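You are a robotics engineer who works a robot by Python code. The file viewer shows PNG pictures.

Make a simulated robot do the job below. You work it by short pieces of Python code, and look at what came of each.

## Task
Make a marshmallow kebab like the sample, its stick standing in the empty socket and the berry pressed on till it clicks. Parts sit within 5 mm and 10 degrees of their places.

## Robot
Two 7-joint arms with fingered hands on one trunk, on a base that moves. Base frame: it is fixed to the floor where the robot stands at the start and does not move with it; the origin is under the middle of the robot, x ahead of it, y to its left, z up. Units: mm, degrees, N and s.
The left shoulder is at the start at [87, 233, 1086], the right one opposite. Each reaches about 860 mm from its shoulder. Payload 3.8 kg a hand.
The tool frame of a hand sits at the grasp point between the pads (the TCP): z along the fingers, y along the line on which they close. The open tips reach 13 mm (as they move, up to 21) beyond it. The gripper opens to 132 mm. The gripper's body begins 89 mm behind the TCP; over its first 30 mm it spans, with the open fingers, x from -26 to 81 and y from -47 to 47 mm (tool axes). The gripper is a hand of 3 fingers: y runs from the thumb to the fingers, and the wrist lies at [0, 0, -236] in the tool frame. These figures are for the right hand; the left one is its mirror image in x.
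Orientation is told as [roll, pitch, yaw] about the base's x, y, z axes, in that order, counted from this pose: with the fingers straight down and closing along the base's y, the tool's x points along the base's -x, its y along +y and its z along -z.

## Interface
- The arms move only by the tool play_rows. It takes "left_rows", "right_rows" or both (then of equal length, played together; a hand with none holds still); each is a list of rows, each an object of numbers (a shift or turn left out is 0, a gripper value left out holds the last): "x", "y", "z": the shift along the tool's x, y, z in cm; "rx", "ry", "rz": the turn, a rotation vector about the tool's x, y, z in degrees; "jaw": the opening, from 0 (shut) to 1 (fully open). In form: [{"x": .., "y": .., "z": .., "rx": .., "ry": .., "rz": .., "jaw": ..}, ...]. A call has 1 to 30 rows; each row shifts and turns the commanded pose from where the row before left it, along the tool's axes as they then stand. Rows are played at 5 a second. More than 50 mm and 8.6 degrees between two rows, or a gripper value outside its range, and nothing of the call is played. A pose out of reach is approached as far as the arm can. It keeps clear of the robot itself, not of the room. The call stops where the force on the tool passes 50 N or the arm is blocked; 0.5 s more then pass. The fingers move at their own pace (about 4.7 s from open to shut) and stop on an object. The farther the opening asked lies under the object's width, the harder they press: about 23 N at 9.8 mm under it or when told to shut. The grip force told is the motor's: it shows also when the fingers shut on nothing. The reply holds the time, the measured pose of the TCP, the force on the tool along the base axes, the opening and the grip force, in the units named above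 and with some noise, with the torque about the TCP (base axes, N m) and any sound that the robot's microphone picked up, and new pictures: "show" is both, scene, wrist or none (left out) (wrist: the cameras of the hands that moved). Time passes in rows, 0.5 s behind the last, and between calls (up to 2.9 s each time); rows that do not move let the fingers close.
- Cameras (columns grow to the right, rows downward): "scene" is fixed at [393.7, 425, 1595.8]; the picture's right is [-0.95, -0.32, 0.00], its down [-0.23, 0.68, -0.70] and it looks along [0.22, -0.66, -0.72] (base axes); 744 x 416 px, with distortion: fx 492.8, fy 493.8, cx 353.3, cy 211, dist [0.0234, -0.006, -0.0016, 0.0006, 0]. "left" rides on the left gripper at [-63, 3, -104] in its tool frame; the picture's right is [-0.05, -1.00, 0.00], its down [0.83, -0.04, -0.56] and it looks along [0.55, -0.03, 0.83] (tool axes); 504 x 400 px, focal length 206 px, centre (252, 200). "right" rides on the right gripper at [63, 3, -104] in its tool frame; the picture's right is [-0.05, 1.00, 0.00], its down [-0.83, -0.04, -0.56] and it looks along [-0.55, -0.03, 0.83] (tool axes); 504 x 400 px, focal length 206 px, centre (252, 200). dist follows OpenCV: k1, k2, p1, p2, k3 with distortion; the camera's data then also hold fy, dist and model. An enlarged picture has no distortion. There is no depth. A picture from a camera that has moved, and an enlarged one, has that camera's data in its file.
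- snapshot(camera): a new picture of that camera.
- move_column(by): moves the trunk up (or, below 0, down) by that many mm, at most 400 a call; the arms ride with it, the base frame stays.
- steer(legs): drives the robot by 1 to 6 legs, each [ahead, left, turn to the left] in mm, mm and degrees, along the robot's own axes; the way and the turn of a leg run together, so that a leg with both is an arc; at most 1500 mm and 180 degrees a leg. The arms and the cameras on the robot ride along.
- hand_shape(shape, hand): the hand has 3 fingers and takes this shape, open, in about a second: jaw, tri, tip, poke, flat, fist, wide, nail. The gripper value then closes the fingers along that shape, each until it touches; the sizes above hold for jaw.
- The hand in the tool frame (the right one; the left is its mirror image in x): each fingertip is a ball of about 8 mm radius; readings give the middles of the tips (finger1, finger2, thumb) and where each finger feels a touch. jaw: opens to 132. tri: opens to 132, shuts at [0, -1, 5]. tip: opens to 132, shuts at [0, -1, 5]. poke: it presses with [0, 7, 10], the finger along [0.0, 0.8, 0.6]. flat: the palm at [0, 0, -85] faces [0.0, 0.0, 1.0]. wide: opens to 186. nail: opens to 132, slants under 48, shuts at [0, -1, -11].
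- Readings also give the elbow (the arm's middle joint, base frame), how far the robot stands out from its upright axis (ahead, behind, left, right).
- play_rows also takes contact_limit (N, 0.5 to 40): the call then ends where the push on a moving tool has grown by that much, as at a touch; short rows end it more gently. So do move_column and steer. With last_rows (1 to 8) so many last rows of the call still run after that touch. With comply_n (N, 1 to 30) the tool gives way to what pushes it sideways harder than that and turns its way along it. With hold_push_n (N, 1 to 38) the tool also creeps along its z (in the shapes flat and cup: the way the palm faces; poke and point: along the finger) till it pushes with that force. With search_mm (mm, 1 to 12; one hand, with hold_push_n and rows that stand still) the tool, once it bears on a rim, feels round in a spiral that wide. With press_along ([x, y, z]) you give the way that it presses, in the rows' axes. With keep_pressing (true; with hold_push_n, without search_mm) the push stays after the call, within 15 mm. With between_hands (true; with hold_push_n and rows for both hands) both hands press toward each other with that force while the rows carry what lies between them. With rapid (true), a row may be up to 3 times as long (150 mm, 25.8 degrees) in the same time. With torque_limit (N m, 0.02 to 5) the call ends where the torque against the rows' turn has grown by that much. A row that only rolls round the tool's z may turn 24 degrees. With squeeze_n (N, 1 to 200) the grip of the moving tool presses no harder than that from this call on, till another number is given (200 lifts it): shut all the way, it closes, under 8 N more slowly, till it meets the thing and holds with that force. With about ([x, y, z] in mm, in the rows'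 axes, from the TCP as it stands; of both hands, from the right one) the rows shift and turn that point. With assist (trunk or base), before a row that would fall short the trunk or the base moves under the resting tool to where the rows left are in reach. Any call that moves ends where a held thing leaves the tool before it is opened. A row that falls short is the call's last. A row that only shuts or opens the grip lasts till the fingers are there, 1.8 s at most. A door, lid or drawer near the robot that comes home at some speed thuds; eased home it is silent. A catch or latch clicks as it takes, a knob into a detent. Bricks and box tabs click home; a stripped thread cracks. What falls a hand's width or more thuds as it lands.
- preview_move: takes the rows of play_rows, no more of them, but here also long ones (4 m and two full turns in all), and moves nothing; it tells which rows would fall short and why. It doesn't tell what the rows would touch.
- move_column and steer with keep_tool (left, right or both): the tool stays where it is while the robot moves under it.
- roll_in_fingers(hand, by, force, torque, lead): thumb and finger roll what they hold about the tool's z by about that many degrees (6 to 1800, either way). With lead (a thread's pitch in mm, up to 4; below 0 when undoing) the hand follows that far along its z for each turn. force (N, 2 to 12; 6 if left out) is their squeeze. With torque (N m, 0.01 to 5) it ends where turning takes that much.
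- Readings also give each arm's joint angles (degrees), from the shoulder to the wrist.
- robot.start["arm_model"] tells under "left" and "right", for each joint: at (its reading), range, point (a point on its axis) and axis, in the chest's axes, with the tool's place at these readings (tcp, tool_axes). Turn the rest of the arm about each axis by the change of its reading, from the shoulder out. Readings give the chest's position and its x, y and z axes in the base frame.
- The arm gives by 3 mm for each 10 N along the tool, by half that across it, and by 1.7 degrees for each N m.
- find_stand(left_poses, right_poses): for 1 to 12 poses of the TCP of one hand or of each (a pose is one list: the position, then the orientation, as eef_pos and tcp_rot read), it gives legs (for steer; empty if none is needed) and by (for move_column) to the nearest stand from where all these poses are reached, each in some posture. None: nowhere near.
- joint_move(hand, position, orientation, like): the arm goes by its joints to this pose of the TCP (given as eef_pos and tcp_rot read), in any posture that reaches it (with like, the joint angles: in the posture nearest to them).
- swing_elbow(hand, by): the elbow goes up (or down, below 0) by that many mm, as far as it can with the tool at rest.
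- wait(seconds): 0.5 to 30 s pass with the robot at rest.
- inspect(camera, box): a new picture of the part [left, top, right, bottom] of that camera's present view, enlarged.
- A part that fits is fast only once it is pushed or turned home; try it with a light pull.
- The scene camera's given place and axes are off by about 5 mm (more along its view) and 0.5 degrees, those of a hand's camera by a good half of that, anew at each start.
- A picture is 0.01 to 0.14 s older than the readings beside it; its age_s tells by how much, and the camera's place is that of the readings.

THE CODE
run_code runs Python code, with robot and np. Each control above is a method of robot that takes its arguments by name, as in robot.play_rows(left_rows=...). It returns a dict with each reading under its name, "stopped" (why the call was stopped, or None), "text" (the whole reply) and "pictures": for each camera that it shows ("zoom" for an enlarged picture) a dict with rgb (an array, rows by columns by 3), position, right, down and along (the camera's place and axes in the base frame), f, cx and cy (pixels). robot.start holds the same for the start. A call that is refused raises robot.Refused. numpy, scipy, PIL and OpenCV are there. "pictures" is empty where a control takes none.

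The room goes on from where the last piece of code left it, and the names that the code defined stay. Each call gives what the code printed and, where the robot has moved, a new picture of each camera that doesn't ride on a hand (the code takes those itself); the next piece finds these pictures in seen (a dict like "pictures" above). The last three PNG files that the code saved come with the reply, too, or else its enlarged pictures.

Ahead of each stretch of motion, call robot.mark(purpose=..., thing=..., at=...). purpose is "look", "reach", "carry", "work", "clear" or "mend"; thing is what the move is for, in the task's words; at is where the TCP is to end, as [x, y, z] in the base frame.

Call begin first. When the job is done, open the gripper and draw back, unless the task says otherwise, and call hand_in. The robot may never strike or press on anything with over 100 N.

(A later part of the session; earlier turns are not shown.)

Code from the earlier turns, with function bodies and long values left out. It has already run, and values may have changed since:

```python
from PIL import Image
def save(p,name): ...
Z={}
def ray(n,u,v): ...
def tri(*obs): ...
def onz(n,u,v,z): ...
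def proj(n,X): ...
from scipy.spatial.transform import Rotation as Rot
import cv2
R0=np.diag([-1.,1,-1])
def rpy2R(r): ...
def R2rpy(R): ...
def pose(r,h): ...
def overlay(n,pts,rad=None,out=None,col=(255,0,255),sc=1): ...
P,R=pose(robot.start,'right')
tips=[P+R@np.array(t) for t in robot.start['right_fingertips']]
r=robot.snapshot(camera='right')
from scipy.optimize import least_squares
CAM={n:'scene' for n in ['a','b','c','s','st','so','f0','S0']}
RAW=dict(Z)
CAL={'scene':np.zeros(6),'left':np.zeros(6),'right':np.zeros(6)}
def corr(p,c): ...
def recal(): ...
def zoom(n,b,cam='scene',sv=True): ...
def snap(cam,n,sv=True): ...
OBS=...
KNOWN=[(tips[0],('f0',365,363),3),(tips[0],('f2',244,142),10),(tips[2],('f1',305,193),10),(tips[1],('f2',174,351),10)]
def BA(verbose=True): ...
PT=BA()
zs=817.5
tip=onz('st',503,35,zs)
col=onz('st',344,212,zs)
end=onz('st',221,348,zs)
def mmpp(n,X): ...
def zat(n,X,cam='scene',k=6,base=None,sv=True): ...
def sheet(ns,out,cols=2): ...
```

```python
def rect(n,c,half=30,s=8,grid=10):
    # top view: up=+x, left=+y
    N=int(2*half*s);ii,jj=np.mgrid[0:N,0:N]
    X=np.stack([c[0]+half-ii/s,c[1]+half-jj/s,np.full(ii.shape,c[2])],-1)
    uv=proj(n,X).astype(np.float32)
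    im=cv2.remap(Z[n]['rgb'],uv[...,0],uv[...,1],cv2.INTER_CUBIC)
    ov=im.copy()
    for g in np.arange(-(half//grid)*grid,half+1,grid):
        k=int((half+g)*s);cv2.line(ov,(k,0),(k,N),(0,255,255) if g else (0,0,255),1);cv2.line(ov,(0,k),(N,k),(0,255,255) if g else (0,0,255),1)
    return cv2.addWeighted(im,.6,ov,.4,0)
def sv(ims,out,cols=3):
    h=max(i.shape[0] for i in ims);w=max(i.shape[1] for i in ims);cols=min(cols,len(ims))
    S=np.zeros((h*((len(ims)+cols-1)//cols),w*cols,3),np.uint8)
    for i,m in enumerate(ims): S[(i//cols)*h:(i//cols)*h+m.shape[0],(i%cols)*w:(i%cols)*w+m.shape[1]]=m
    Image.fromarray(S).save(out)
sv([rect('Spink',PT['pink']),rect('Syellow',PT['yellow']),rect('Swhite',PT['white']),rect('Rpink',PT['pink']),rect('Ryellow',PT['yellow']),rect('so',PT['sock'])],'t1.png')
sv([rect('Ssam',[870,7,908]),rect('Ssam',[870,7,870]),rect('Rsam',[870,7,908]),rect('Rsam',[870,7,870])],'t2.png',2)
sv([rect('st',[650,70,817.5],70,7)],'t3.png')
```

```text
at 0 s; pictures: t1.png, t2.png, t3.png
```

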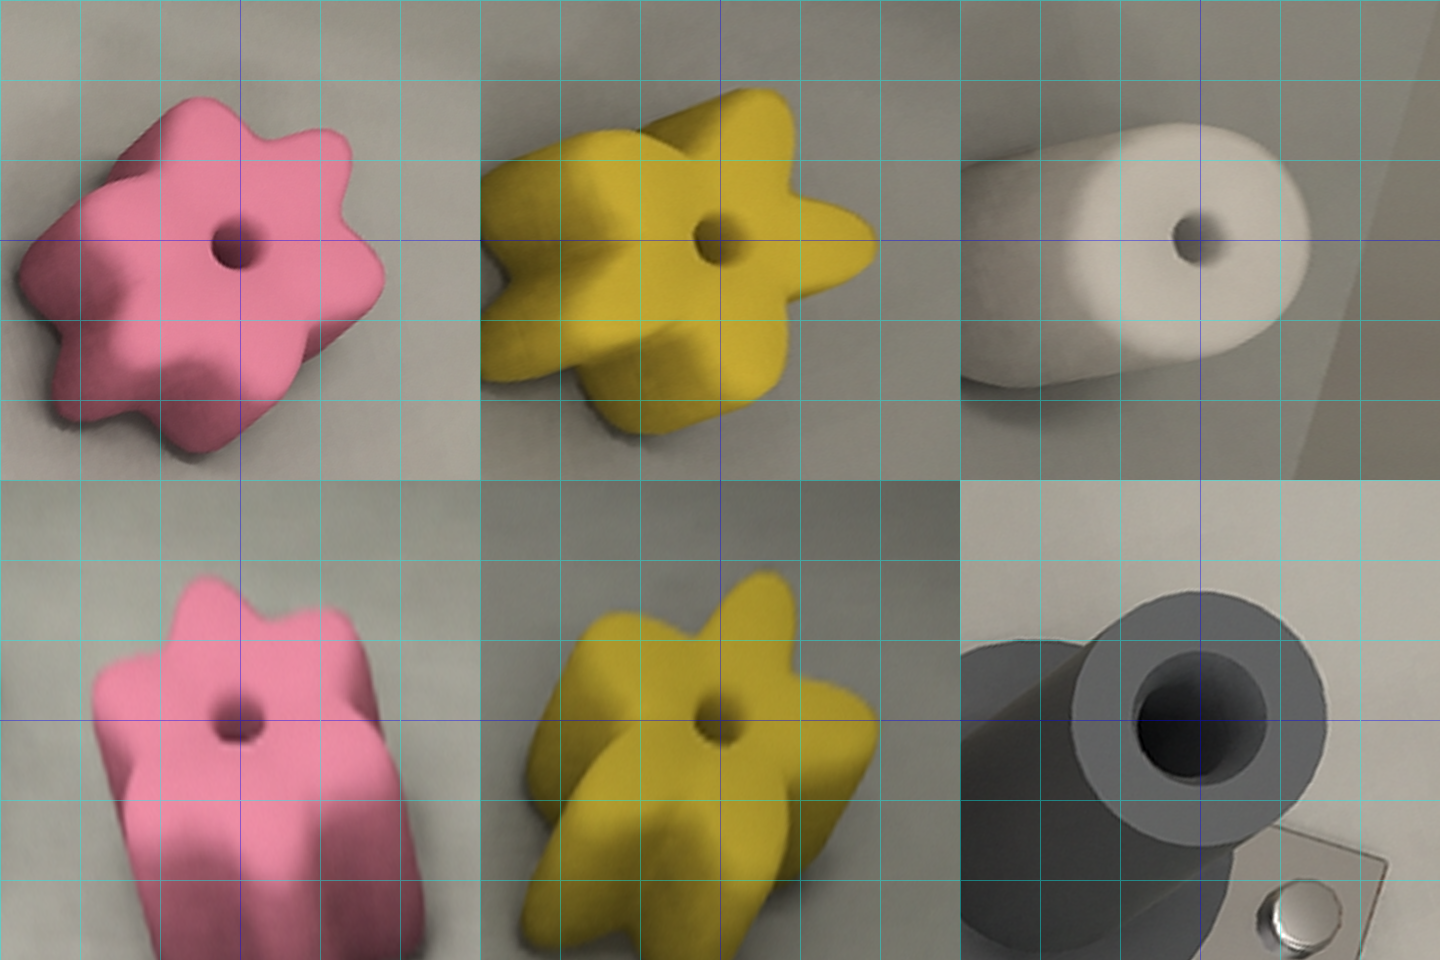

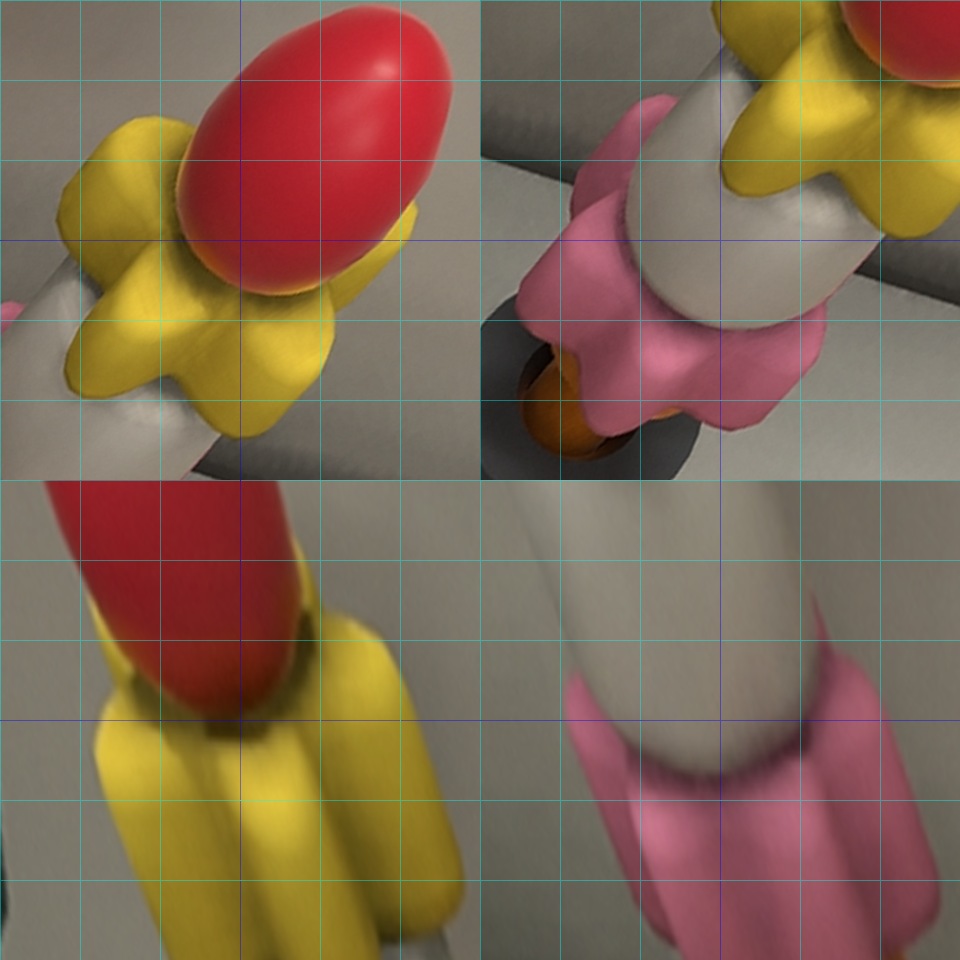

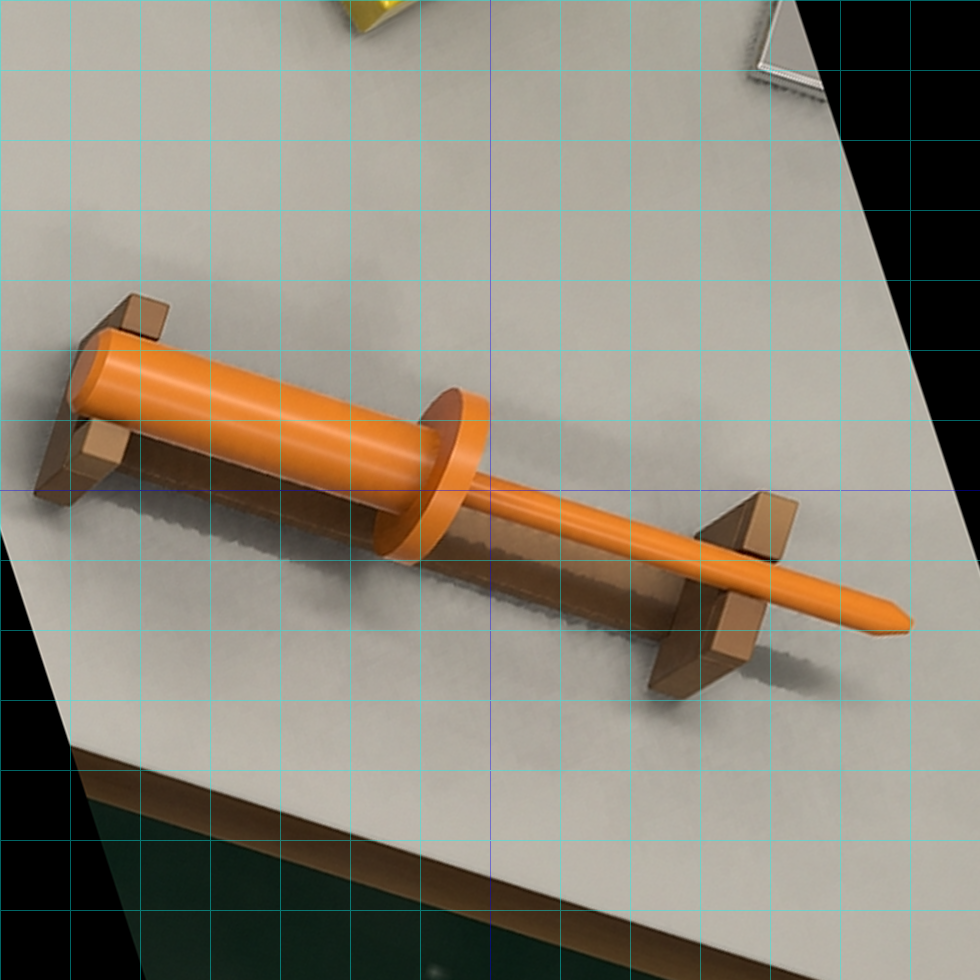

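```python
TY=-17.4
U=np.array([np.cos(np.radians(TY)),np.sin(np.radians(TY)),0]);V=np.array([-U[1],U[0],0]);EZ=np.array([0,0,1.])
def Rz(a): return Rot.from_euler('z',a,degrees=True).as_matrix()
def Rdown(yaw): return Rz(yaw)@R0
def Rhor(phi):
    z=np.array([np.cos(np.radians(phi)),np.sin(np.radians(phi)),0]);x=-EZ;return np.stack([x,np.cross(z,x),z],1)
def PP(P,R): return [float(a) for a in list(P)+list(R2rpy(R))]
for k in ['sock','pink','yellow','white','berry','sberry','sign','corner','tip']: print(k,round(PT[k]@U),round(PT[k]@V))
for uv in [(90,402),(570,0)]: X=onz('s',*uv,799);print('back edge',X@U,X@V)
for uv in [(395,415),(742,3)]: X=onz('st',*uv,799);print('front edge',X@U,X@V)
G=np.array([644.6,55.6,822])
Lp=[PP(G,Rdown(-107.5)),PP(G+[0,0,100],Rdown(-107.5)),PP([714,-23,880],Rhor(-65)),PP([714,-23,940],Rhor(-65))]
Rp=[PP(PT['pink'],Rdown(46)),PP(PT['yellow'],Rdown(35)),PP(PT['white'],Rdown(20)),PP(PT['berry'],Rdown(20)),PP([714,-23,960],Rdown(40)),PP([714,-23,870],Rdown(58))]
print(Lp)
print(robot.find_stand(left_poses=Lp,right_poses=Rp)['text'])
AM=robot.start['arm_model']
def fk(h,q):
    m=AM[h];R=np.eye(3);t=np.zeros(3);pts=[]
    for i in range(7):
        p=np.array(m['point'][i]);a=np.array(m['axis'][i]);pts.append(R@p+t)
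        Ri=Rot.from_rotvec(a/np.linalg.norm(a)*np.radians(q[i]-m['at'][i])).as_matrix()
        t=t+R@(p-Ri@p);R=R@Ri
    return R@np.array(m['tcp'])+t,R@np.array(m['tool_axes']).T,pts
CH=np.array(robot.start['chest axes']).T;CP=np.array(robot.start['chest position'])
p,Rr,pts=fk('left',AM['left']['at']);print(CP+CH@p,CH@Rr,CP+CH@pts[3])
def iks(h,P,R,cp,ch,n=25):
    rg=np.array(AM[h]['range']);out=[];rs=np.random.RandomState(0)
    for i in range(n):
        q0=rg[:,0]+rs.rand(7)*(rg[:,1]-rg[:,0])
        def f(q):
            p,Rr,_=fk(h,q);return np.r_[cp+ch@p-P,200*Rot.from_matrix((ch@Rr).T@R).as_rotvec()]
        s=least_squares(f,q0,bounds=(rg[:,0],rg[:,1]),max_nfev=40)
        if s.cost<1: out.append((s.x,cp+ch@fk(h,s.x)[2][3]))
    return sorted(out,key=lambda a:a[1][2])
B=250*U+130*V;cp=B+Rz(TY)@CP;ch=Rz(TY)@CH;print(B)
for nm,P_,R_ in [('grasp',G,Rdown(-107.5)),('ins65',[714,-23,880],Rhor(-65)),('ins90',[714,-23,880],Rhor(-90))]:
    print(nm)
    for q,e in iks('left',np.array(P_),R_,cp,ch,14): print(q,e)
```

```text
sock 689 192
pink 823 176
yellow 818 -235
white 659 -267
berry 606 -193
sberry 828 267
sign 800 227
corner 884 -310
tip 599 198
back edge 885.5954914047308 340.1827327222611
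back edge 885.7763355772487 133.17257048750605
front edge 553.5257215170236 301.80434543133674
front edge 553.4212628466042 138.65871220665719
code11:12: UserWarning: Gimbal lock detected. Setting third angle to zero since it is not possible to uniquely determine all angles.
  Lp=[PP(G,Rdown(-107.5)),PP(G+[0,0,100],Rdown(-107.5)),PP([714,-23,880],Rhor(-65)),PP([714,-23,940],Rhor(-65))]
[[644.6, 55.6, 822.0, 0.0, 0.0, -107.49999999999999], [644.6, 55.6, 922.0, 0.0, 0.0, -107.49999999999999], [714.0, -23.0, 880.0, -64.99999999999997, -89.99999999999999, 0.0], [714.0, -23.0, 940.0, -64.99999999999997, -89.99999999999999, 0.0]]
legs: [[300.0, 75.0, 0.0]]
by: 0.0
[ 368.5   50.3 1017.4] [[-1. -0. -0.]
 [-0.  1.  0.]
 [ 0.  0. -1.]] [ 369.3  344.6 1200.7]
[277.4  49.3   0. ]
grasp
[100.   61.  -69.7 136.  -93.4  89.2 -82.7] [ 742.5  338.1 1064.5]
[100.3  61.1 -70.  136.   86.7 -88.9  97.3] [ 742.5  338.1 1065.7]
[119.4  63.5 -91.9 136.2 -89.9  73.4 -82.3] [ 739.5  326.1 1143.6]
ins65
[ 14.7 -13.5   9.8 137.2  61.6 -67.8  33.8] [344.4 204.3 751.5]
[  15.4  -17.    11.9  137.3 -118.9   71.1 -148.2] [342.  185.9 756. ]
[  14.2   21.8   -8.3  137.2 -122.8   34.6 -121.8] [413.2 377.8 760.5]
[ 17.1 -22.9  16.  137.4  60.1 -76.7  28.5] [340.2 154.7 765.8]
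[  15.6   29.5  -12.3  137.3 -128.4   27.8 -112.4] [437.4 408.7 775.3]
[ 33.7  63.7 -41.3 138.3 138.3  21.8  -2. ] [576.4 487.5 896.5]
[  39.1   67.7  -48.2  138.6  -49.5  -26.1 -172. ] [596.7 487.4 918.1]
[  41.6   69.1  -51.3  138.7  -51.9  -27.9 -168.8] [604.6 486.5 926.8]
[  42.2   69.4  -52.   138.7  -52.4  -28.3 -168.1] [606.5 486.2 928.9]
[  54.2   74.   -66.6  139.1  -58.9  -36.1 -158.2] [637.5 477.3 964.2]
[  78.2   76.3  -95.2  139.4  -64.3  -49.5 -147.7] [ 682.1  447.2 1019. ]
ins90
[  25.8   23.     2.9  121.9  -84.    60.1 -146.5] [481.4 359.1 761.2]
[  41.7  -20.4   39.1  122.8   71.7 -109.5   28.3] [450.9 123.1 770.3]
[  65.6   79.9  -71.   123.7 -132.9  -24.8  -75.2] [ 656.5  475.3 1012.5]
[ 123.5   66.5 -146.2  122.6  -98.2  -60.8 -100. ] [ 730.6  354.9 1142.9]
at 0 s; pictures: scene
```

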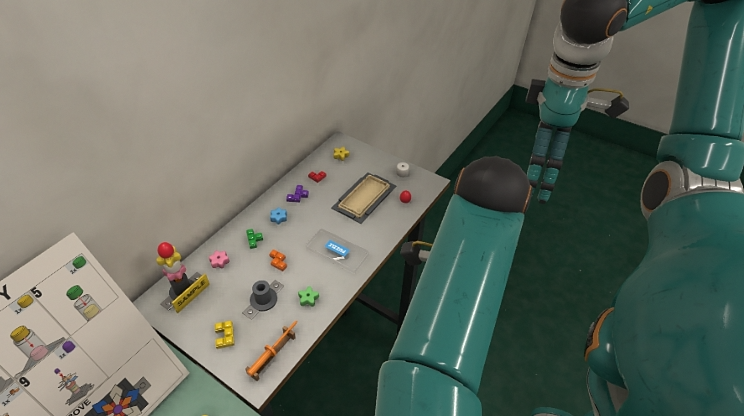

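```python
import warnings;warnings.filterwarnings('ignore')
robot.mark(purpose='reach',thing='stick',at=[644.6,55.6,822])
r=robot.steer(legs=[[215,50,0]]);print(r['text']);LAST=r
print({k:v for k,v in r['pictures']['scene'].items() if k!='rgb'})
snap('left','L1');snap('right','R1');
```

```text
clock: 2.0
left_eef_pos: [584.1, 99.6, 1016.9]
left_tcp_rot: [0.0, 0.1, 0.1]
left_ft_force: [1.4, 0.7, -0.9]
left_moment: [-0.02, -0.01, 0.02]
left_gripper_width: 132.1
left_grasp_force: 0.1
left_shape: jaw
left_fingertips: [[-11.8, 73.7, 4.7], [12.2, 74.1, 4.0], [-0.9, -75.8, 4.6]]
left_joint angles: [130.4, 54.5, -65.3, 117.0, -64.0, 97.8, 5.4]
left_elbow: [583.7, 394.2, 1200.1]
right_eef_pos: [511.2, -174.1, 1087.5]
right_tcp_rot: [0.0, 0.0, -0.1]
right_ft_force: [-0.4, -0.4, -0.2]
right_moment: [0.01, 0.01, 0.02]
right_gripper_width: 132.1
right_grasp_force: 0.2
right_shape: jaw
right_fingertips: [[12.2, 74.7, 4.2], [-11.9, 74.2, 4.4], [0.3, -75.0, 3.5]]
right_joint angles: [36.4, 138.8, 28.1, 123.6, -31.9, 88.2, 141.9]
right_elbow: [316.4, -400.3, 1308.2]
trunk travel left (down, up): [-374.0, 107.0]
robot x, y, heading: [215.0, 51.2, -0.0]
stands out: [457.0, 280.0, 407.0, 526.0]
chest position: [255.8, 50.2, 1073.2]
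chest axes: [[0.8919, 0.0, -0.4523], [-0.0001, 1.0, -0.0001], [0.4523, 0.0001, 0.8919]]
{'position': array([ 393.7,  425. , 1595.8]), 'right': array([-0.9, -0.3,  0. ]), 'down': array([-0.2,  0.7, -0.7]), 'along': array([ 0.2, -0.7, -0.7]), 'f': 492.8, 'cx': 353.3, 'cy': 211.0, 'fy': 493.8, 'dist': array([ 0., -0., -0.,  0.,  0.]), 'model': 'radial', 'age_s': 0.038}
at 2 s; pictures: scene, L1.png, R1.png
```

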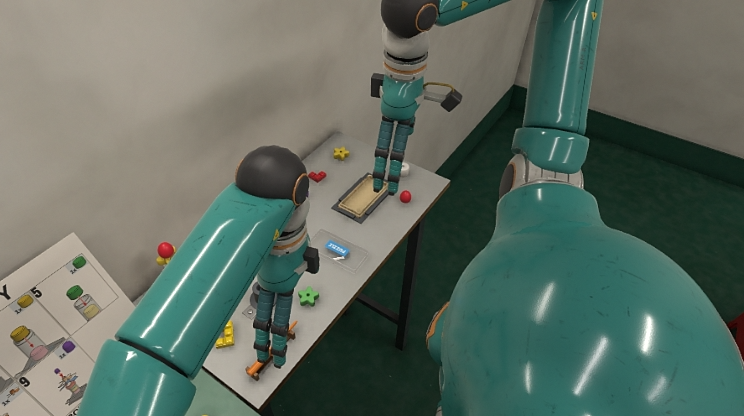

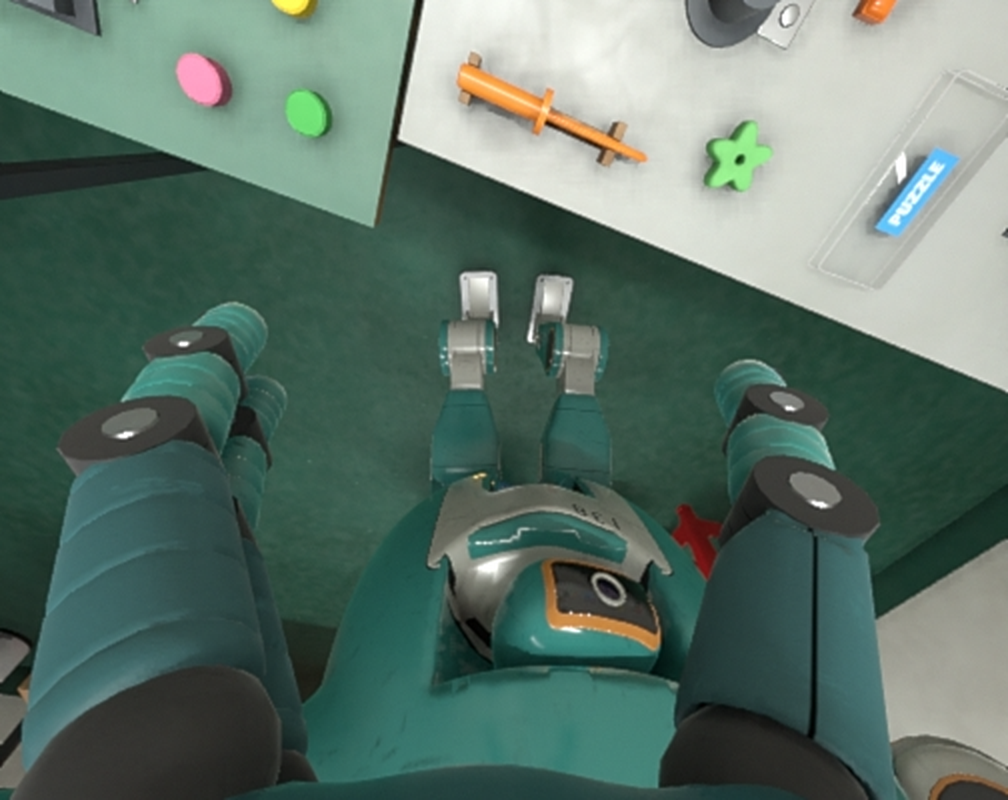

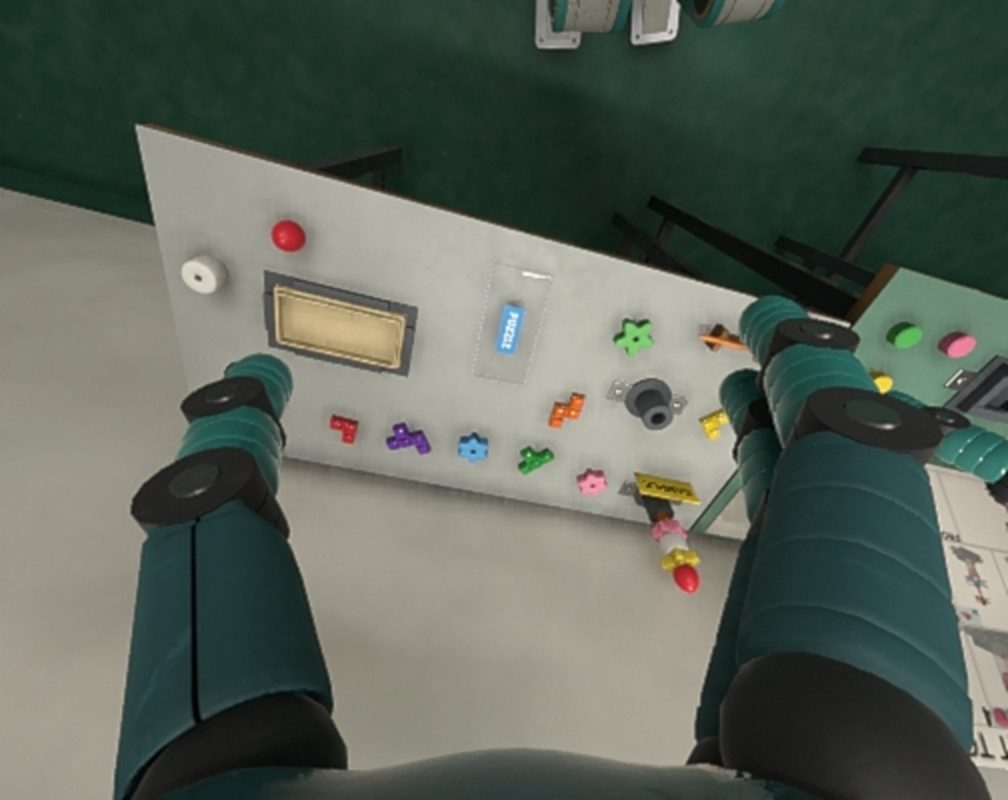

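```python
zoom('l1a',[222,10,332,95],'left',False);zoom('l1b',[320,0,430,100],'left',False)
zoom('r1a',[295,150,380,220],'right',False);zoom('r1b',[280,228,365,300],'right',False);zoom('r1c',[80,100,170,175],'right',False)
zoom('l1c',[170,50,260,120],'left',False)
sheet(['l1a','l1b','r1a','r1b','r1c','l1c'],'sh1.png',3)
zoom('brd',[0,230,200,416])
zoom('lf1',[70,145,170,225],'left',False);zoom('lf2',[345,165,429,232],'left',False)
P,R=pose(LAST,'left');ltips=[P+R@np.array(t) for t in LAST['left_fingertips']]
P,R=pose(LAST,'right');rtips=[P+R@np.array(t) for t in LAST['right_fingertips']]
zat('sfl',ltips[0],sv=False);zat('sfr',rtips[0],sv=False)
for n in ['lf1','lf2','sfl']: overlay(n,ltips,8,out='/tmp/'+n+'.png')
overlay('sfr',rtips,8,out='/tmp/sfr.png')
sheet(['/tmp/'+n+'.png' for n in ['lf1','lf2','sfl','sfr']],'sh2.png')
```

```text
at 2 s; pictures: sfl.png, sfr.png, sh2.png
```

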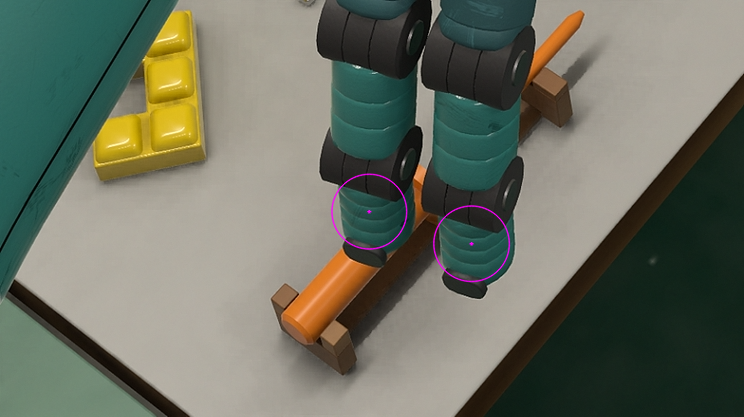

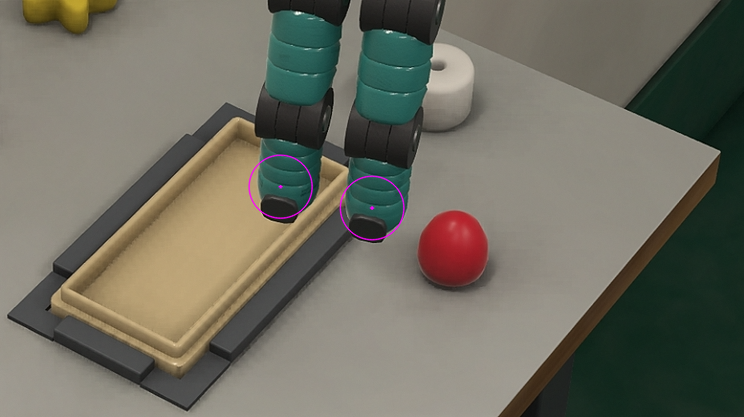

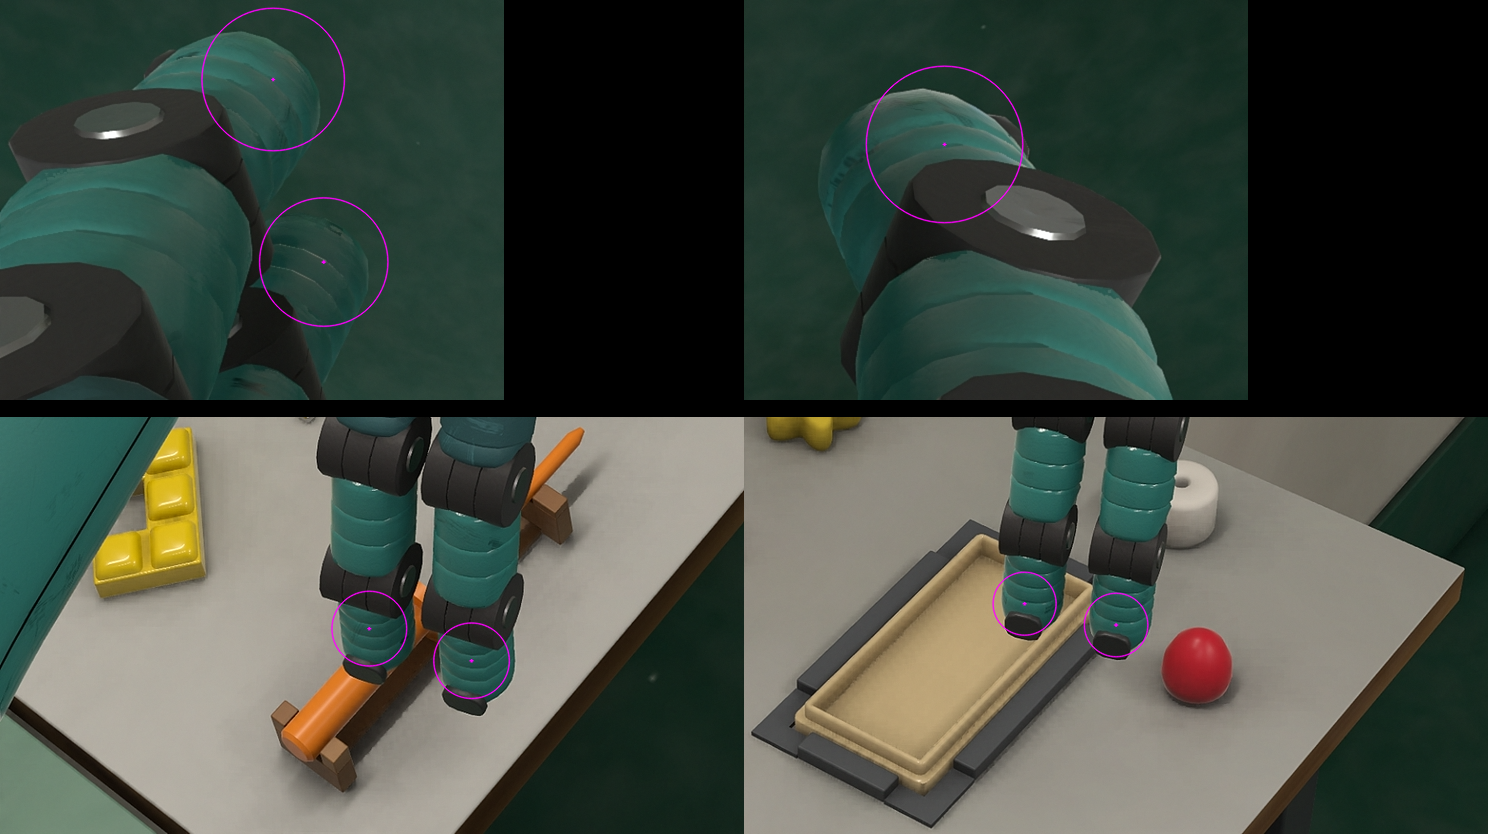

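View /workdir/runs/start0/sh1.png

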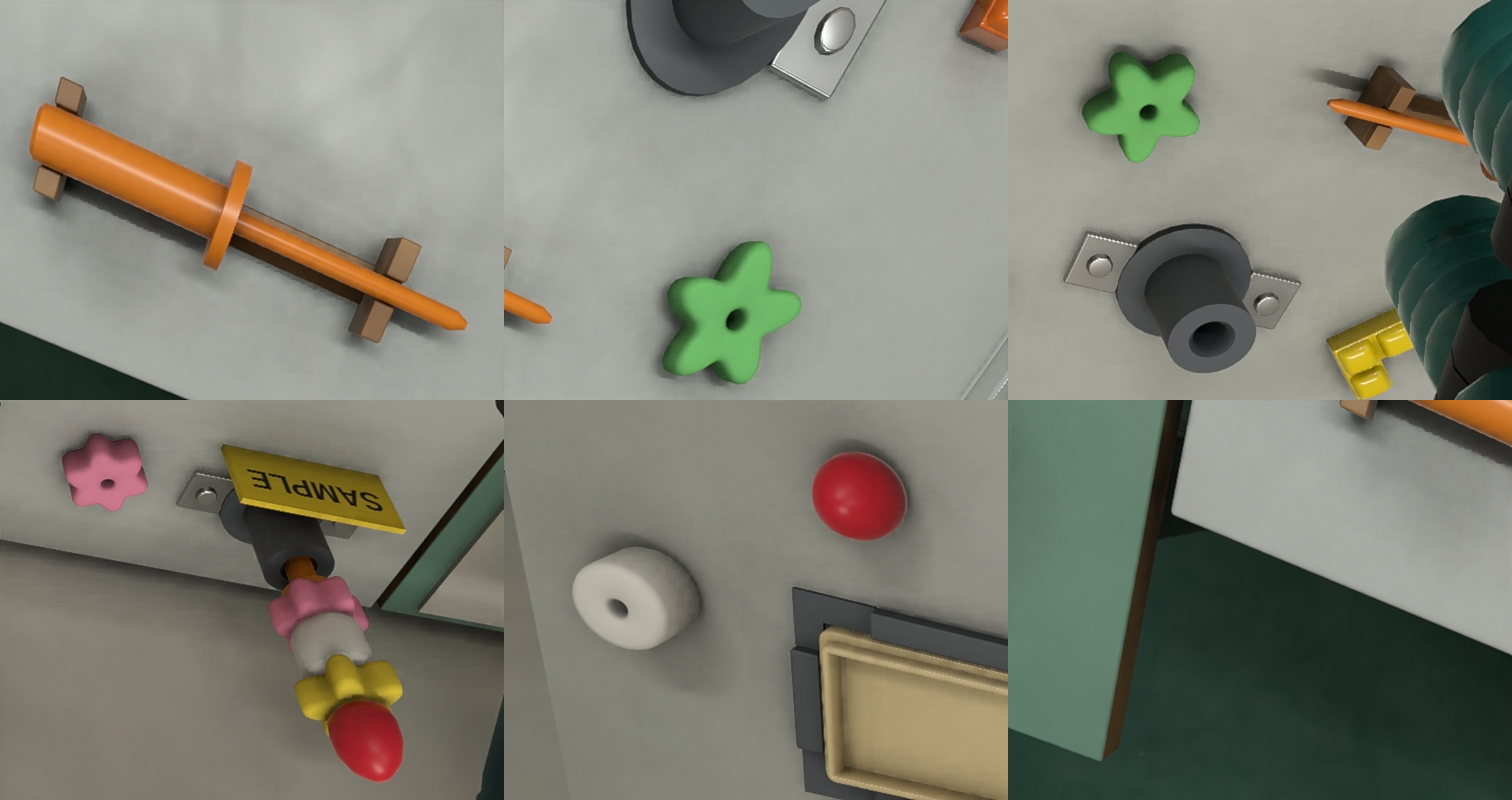

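View /workdir/runs/start0/brd.png

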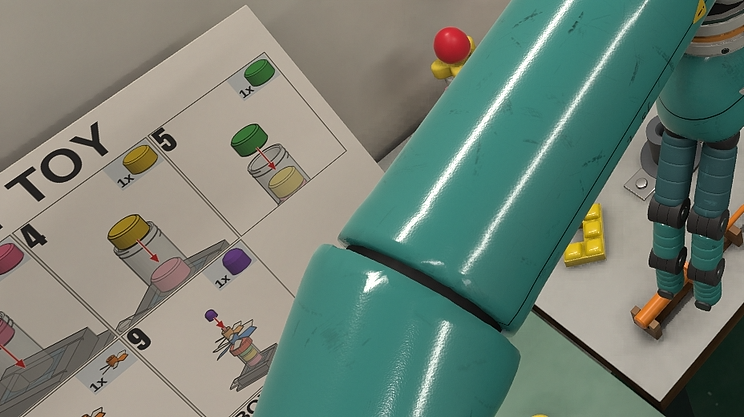

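```python
def add(k,*o): OBS.setdefault(k,[]).extend(o)
add('green',('l1b',232,319),('r1a',140.5,112.5));add('sock',('r1a',204,339));add('bolt1',('r1a',92,266),('l1b',333,28));add('bolt2',('r1a',259,305))
add('tip',('l1a',466,326),('r1a',319,103));add('tabc',('r1a',56,281));add('tabc2',('r1a',80,233),('l1b',324,97));add('tabc3',('r1a',265,329));add('tabc4',('r1a',293,282))
add('pink',('r1b',107.5,84));add('white',('r1c',113.5,207));add('berry',('r1c',355.5,96));add('tray',('r1c',289,187));add('sberry',('r1b',365,340));add('signb',('r1b',222,46))
add('lcorner',('L1',187,113.5),('R1',448.5,132.5));add('gdisc',('L1',153,56),('R1',453,168))
KNOWN+= [(ltips[0],('lf1',240,112),10),(ltips[1],('lf1',296,287),10),(ltips[2],('lf2',165,180),10),(ltips[0],('sfl',376,222),6),(ltips[1],('sfl',477,252),6),(rtips[0],('sfr',286,188),5),(rtips[1],('sfr',376,208),5)]
def stn(n): return (CAM[n],)+tuple(np.round(RAW[n]['position'],2))
STN={}
def recal():
    for n in RAW: Z[n]=corr(RAW[n],CAL[CAM[n]]+STN.get(stn(n),0))
def BA(verbose=True):
    keys=[k for k in OBS if len(OBS[k])>1];cams=['scene','left','right']
    used={o[0] for k in keys for o in OBS[k]}|{k[1][0] for k in KNOWN}
    sts=sorted({stn(n) for n in used if CAM[n]!='scene'});nk=18+3*len(keys)
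    x0=np.concatenate([CAL[c] for c in cams]+[tri(*OBS[k])[0] for k in keys]+[STN.get(s,np.zeros(6)) for s in sts])
    sn={n:stn(n) for n in used}
    def res(x):
        C={c:x[6*i:6*i+6] for i,c in enumerate(cams)};S={s:x[nk+6*i:nk+6*i+6] for i,s in enumerate(sts)}
        Q={n:corr(RAW[n],C[CAM[n]]+S.get(sn[n],0)) for n in used}
        out=[C['scene']/np.array([5,5,8,.5,.5,.5]),C['left']/np.array([2.5,2.5,3.5,.3,.3,.3]),C['right']/np.array([2.5,2.5,3.5,.3,.3,.3])]
        out+=[S[s]/np.array([.5,.5,.5,.06,.06,.06]) for s in sts]
        for i,k in enumerate(keys):
            X=x[18+3*i:21+3*i]
            for n,u,v in OBS[k]:
                s=max(1.0,Q[n]['f']*(0.0005 if CAM[n]=='scene' else 0.0012))
                out.append((proj(Q[n],X)-[u,v])/s)
        for X,(n,u,v),s in KNOWN: out.append((proj(Q[n],X)-[u,v])/s)
        return np.concatenate(out)
    s=least_squares(res,x0,loss='soft_l1',f_scale=2,max_nfev=25,x_scale='jac')
    for i,c in enumerate(cams): CAL[c]=s.x[6*i:6*i+6];print(c,np.round(CAL[c],2).tolist())
    for i,k in enumerate(sts): STN[k]=s.x[nk+6*i:nk+6*i+6]
    recal();PT={}
    for i,k in enumerate(keys):
        PT[k]=s.x[18+3*i:21+3*i]
        e=np.array([np.linalg.norm(np.cross(PT[k]-ray(*o)[0],ray(*o)[1])) for o in OBS[k]])
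        if verbose is True or (verbose and k in verbose): print(k,PT[k],e)
    return PT
PT=BA()
print(tri(('L1',100.5,39.5),('R1',480,173)))
sv([rect('l1a',[650,70,PT['tip'][2]],70,7)[250:750],rect('st',[650,70,PT['tip'][2]],70,7)[250:750]],'t3.png',1)
```

```text
scene [3.73, -0.19, -6.81, -0.43, 0.44, 0.78]
left [3.2, -3.13, 0.34, -0.05, -0.06, 0.16]
right [-0.86, -0.43, 0.06, -0.47, -0.07, -0.2]
sock [717.5 -23.1 841.6] [0.3 0.5 0.2]
green [636.5 -50.1 815.8] [0.2 0.2 0.1 0.2]
pink [841.7 -78.7 817. ] [0.1 0.1 0.3]
bolt1 [707.  -57.5 805.9] [0.7 0.7 0.3 0.1]
bolt2 [728.7  11.1 806.1] [0.3 0.7 0.3]
tip [633.7   9.9 819.5] [0.4 0.2 0.2 0.2]
white [ 551.2 -452.8  825.6] [0.2 0.1 0.1]
yellow [ 713.9 -470.   816. ] [0.1 0.1]
berry [ 522.8 -365.8  813.1] [0.4 0.3 0.3]
tabc [714.9 -70.1 803.5] [0.1 0.2 0.1]
tabc2 [692.9 -62.9 802.7] [0.2 0.8 0.5 0. ]
tabc3 [742.2  17.5 804.7] [0.1 1.4 0.7]
tabc4 [720.   23.9 803.3] [0.3 0.9 0.2]
sberry [873.8   6.1 927. ] [0.4 0.8 0.4]
sign [835.1 -23.4 836.3] [0.3 0.6]
signb [834.  -23.4 802.1] [0.2 0.3 0.3]
corner [ 754.2 -561.4  802.9] [0.5 0.4]
tray [ 553.4 -404.6  803.1] [0.4 0.2 0.1]
tray2 [ 597.3 -265.7  803.1] [0.6 0.7]
tray3 [ 675.6 -289.4  803.3] [0. 0.]
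lcorner [580.5 193.3 795.6] [0. 0.]
gdisc [648.2 222.  811.2] [0.1 0.1]
(array([661.1, 279.1, 813.7]), array([0.3, 0.3]))
at 2 s; pictures: t3.png
```

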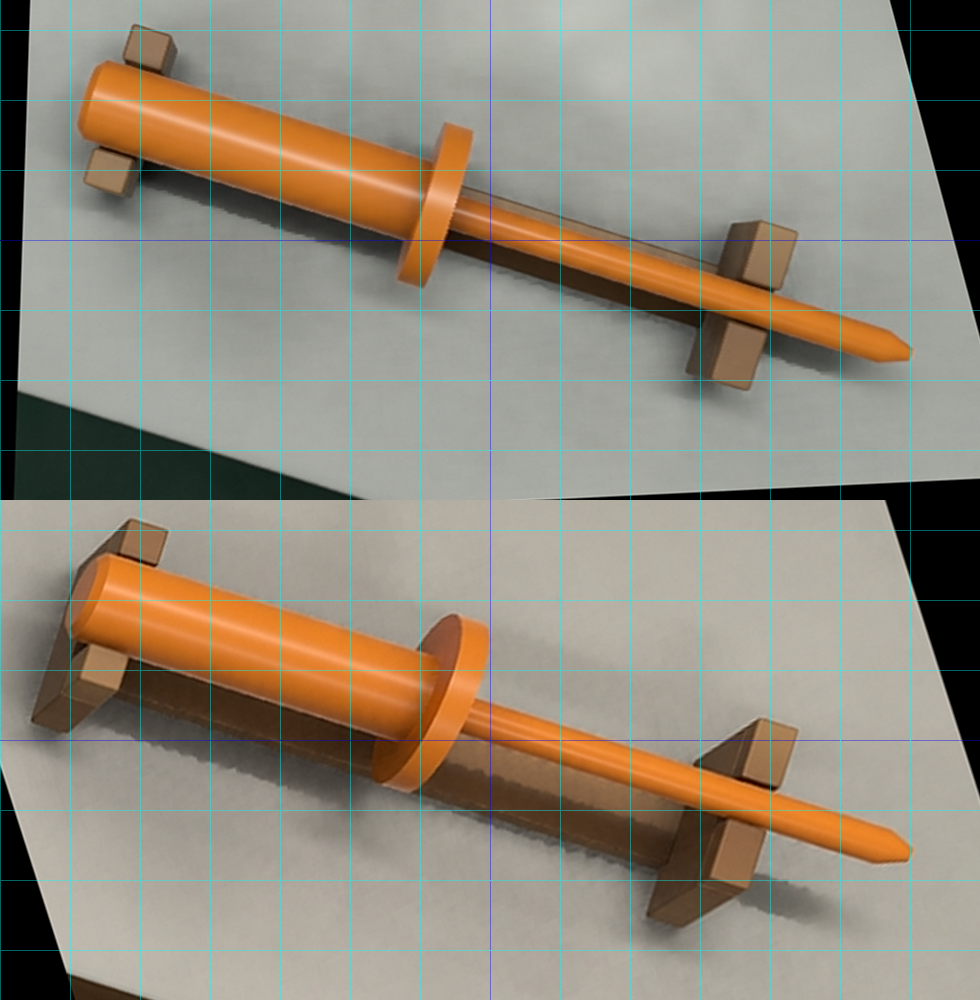

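```python
from scipy.spatial.transform import Slerp
def rows_from(P,R,poses,jaws=None):
    rows=[]
    for i,(Q,S) in enumerate(poses):
        d=R.T@(np.array(Q,float)-P)/10;w=np.degrees(Rot.from_matrix(R.T@S).as_rotvec())
        row=dict(x=d[0],y=d[1],z=d[2],rx=w[0],ry=w[1],rz=w[2]);row={k:float(v) for k,v in row.items()}
        if jaws is not None and jaws[i] is not None: row['jaw']=float(jaws[i])
        rows.append(row);P,R=np.array(Q,float),S
    return rows
G=np.array([648.1,56.7,824.0]);RG=Rdown(-107.6);SK=PT['sock']
P,R=pose(LAST,'left')
for phi in [-107.6,-90,-75,-60,-45]:
    ps=[(G+[0,0,55],RG),(G,RG),(G+[0,0,50],RG),(np.r_[SK[:2],935],Rhor(phi)),(np.r_[SK[:2],878],Rhor(phi))]
    ps.append((ps[-1][0]-110*Rhor(phi)[:,2],Rhor(phi)))
    r=robot.preview_move(left_rows=rows_from(P,R,ps));print(phi,r['text'],[k for k in r])
```

```text
-107.6 every row is in reach
left fingertips at the last pose, as now bent (base frame): [[819.0, 55.0, 890.0], [819.0, 55.0, 866.0], [678.0, 101.0, 878.0]] ['stopped', 'text', 'every row is in reach', 'left fingertips at the last pose, as now bent (base frame)', 'pictures']
-90 every row is in reach
left fingertips at the last pose, as now bent (base frame): [[791.0, 82.0, 890.0], [791.0, 82.0, 866.0], [642.0, 83.0, 878.0]] ['stopped', 'text', 'every row is in reach', 'left fingertips at the last pose, as now bent (base frame)', 'pictures']
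-75 every row is in reach
left fingertips at the last pose, as now bent (base frame): [[761.0, 98.0, 890.0], [761.0, 98.0, 866.0], [617.0, 60.0, 878.0]] ['stopped', 'text', 'every row is in reach', 'left fingertips at the last pose, as now bent (base frame)', 'pictures']
-60 every row is in reach
left fingertips at the last pose, as now bent (base frame): [[729.0, 105.0, 890.0], [729.0, 105.0, 866.0], [599.0, 32.0, 878.0]] ['stopped', 'text', 'every row is in reach', 'left fingertips at the last pose, as now bent (base frame)', 'pictures']
-45 every row is in reach
left fingertips at the last pose, as now bent (base frame): [[695.0, 104.0, 890.0], [695.0, 104.0, 866.0], [589.0, -1.0, 878.0]] ['stopped', 'text', 'every row is in reach', 'left fingertips at the last pose, as now bent (base frame)', 'pictures']
at 2 s; pictures: scene
```

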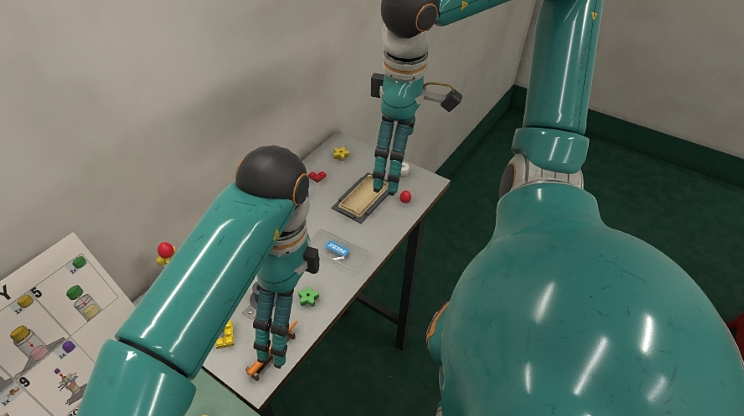

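```python
from scipy.interpolate import CubicSpline
def ss(t): t=np.clip(t,0,1);return t*t*(3-2*t)
def bez(pts,t):
    p=[np.array(a,float) for a in pts]
    while len(p)>1: p=[(1-t)*a+t*b for a,b in zip(p[:-1],p[1:])]
    return p[0]
def slerp(Ra,Rb,t): return Ra@Rot.from_rotvec(t*Rot.from_matrix(Ra.T@Rb).as_rotvec()).as_matrix()
def ease(t,a=.25):
    t=np.clip(t,0,1);v=1/(1-a)
    return v*t*t/(2*a) if t<a else (1-v*(1-t)**2/(2*a) if t>1-a else v*(t-a/2))
def path(P,R,pts,R1,n,r0=0,r1=1):
    return [(bez([P]+list(pts),ease(i/n)),slerp(R,R1,ease((i/n-r0)/(r1-r0)))) for i in range(1,n+1)]
LOG=[]
def brief(r,h):
    print('stopped:',r['stopped'],'| t',r['clock'])
    for k in r:
        if k.startswith(h) and k not in (h+'_shape',): print(' ',k,r[k])
        elif not k.startswith(('left','right')) and k not in ('stopped','text','clock','pictures','trunk travel left (down, up)','robot x, y, heading','stands out','chest axes'): print(' ',k,r[k])
CMD={h:pose(LAST,h) for h in ('left','right')}
def play(h,poses,jaws=None,**kw):
    global LAST
    rows=rows_from(*CMD[h],poses,jaws)
    r=robot.play_rows(**{h+'_rows':rows},**kw);LAST=r;LOG.append(r)
    CMD[h]=(np.array(poses[-1][0],float),poses[-1][1]) if not r['stopped'] else pose(r,h)
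    brief(r,h);P,R=pose(r,h);print('  err',P-poses[-1][0],np.degrees(Rot.from_matrix(R@poses[-1][1].T).as_rotvec()))
    return r
robot.mark(purpose='reach',thing='stick',at=G.tolist())
n=19
ps=path(*CMD['left'],[G+[0,0,120],G+[0,0,40]],RG,n)
r=play('left',ps,[max(.2,1-.8*(i+1)/17) for i in range(n)])
snap('left','L2');zoom('l2a',[150,110,350,270],'left');zat('r2a',G+[0,0,20],'right',k=4);
```

```text
stopped: None | t 6.2
  left_eef_pos [646.9, 58.2, 864.6]
  left_tcp_rot [-0.3, 0.2, -107.9]
  left_ft_force [0.5, -0.6, -0.6]
  left_moment [0.01, -0.01, 0.02]
  left_gripper_width 27.4
  left_grasp_force 0.1
  left_fingertips [[-11.7, 23.3, 5.3], [11.3, 21.4, 4.8], [-0.1, -22.0, 3.8]]
  left_joint angles [111.0, 41.7, -69.6, 107.7, -88.5, 93.6, -107.6]
  left_elbow [620.8, 354.1, 1079.7]
  left joints allow a turn about the tool's z of [60.0, -280.0]
  chest position [256.2, 50.4, 1073.1]
  err [-1.2  1.5  0.6] [ 0.3  0.2 -0.3]
at 6 s; pictures: scene, L2.png, l2a.png, r2a.png
```

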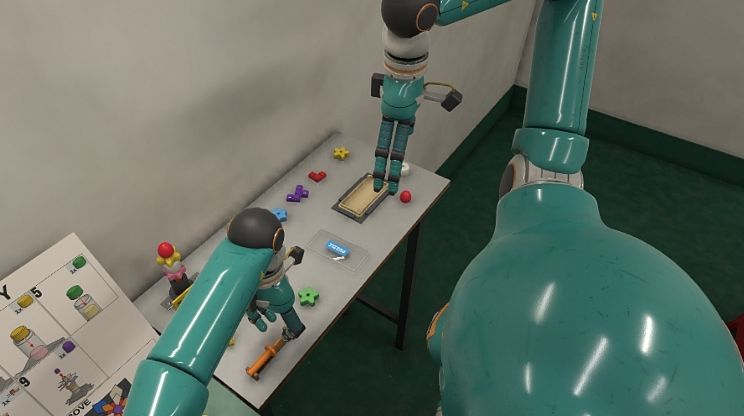

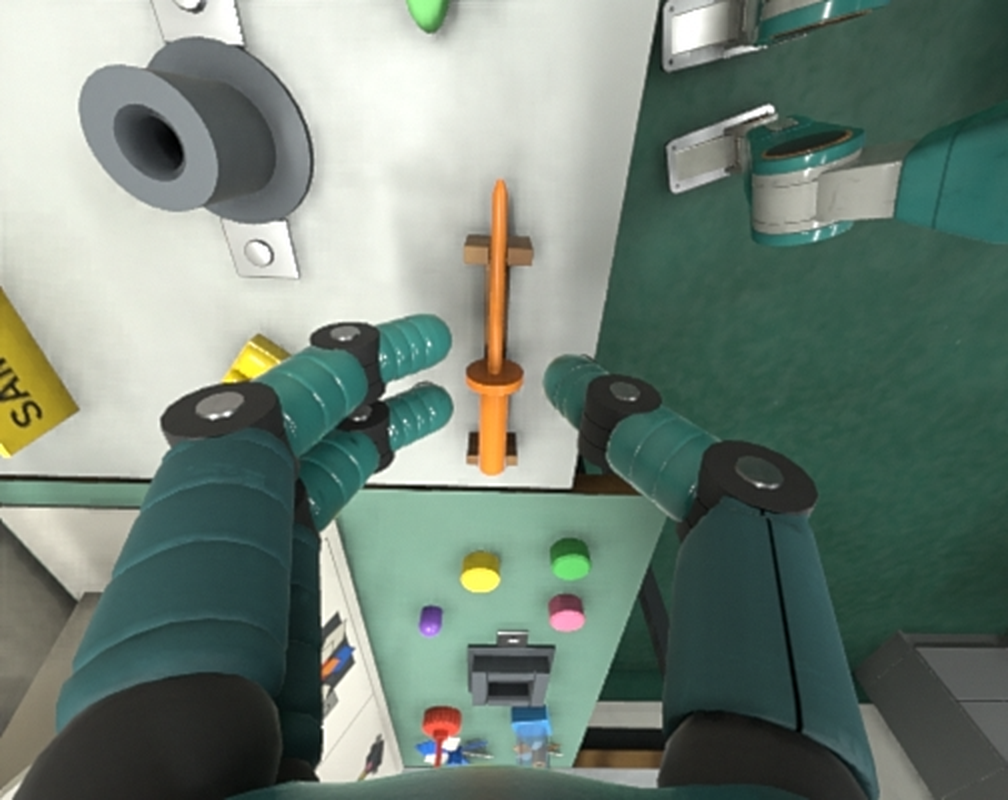

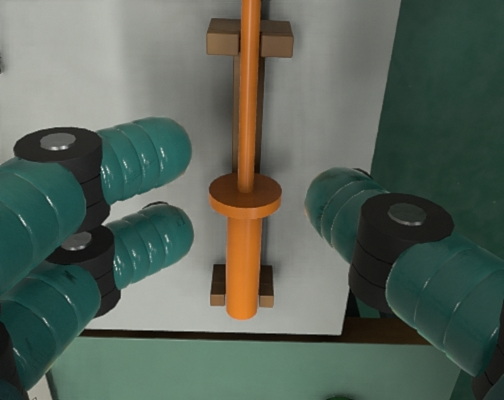

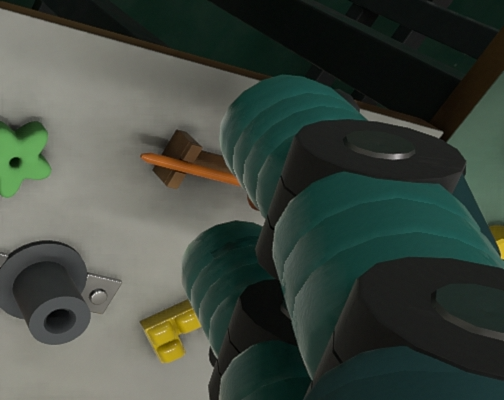

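```python
zoom('l2b',[30,10,170,150],'left',False);zoom('l2c',[210,80,294,147],'left',False);zoom('l2d',[195,150,305,240],'left',False)
P,R=pose(LAST,'left');lt2=[P+R@np.array(t) for t in LAST['left_fingertips']]
overlay('l2b',[PT[k] for k in ['sock','bolt2','tabc3','tabc4']],out='/tmp/a.png');overlay('l2c',[PT['tip']],out='/tmp/b.png');overlay('l2d',lt2,8,out='/tmp/c.png')
sheet(['/tmp/a.png','/tmp/b.png','/tmp/c.png'],'sh1.png',3)
import os
def clean():
    for f in os.listdir('/tmp'):
        if f in ('a.png','b.png','c.png','d.png'): os.remove('/tmp/'+f)
clean()
```

```text
at 6 s; pictures: sh1.png
```

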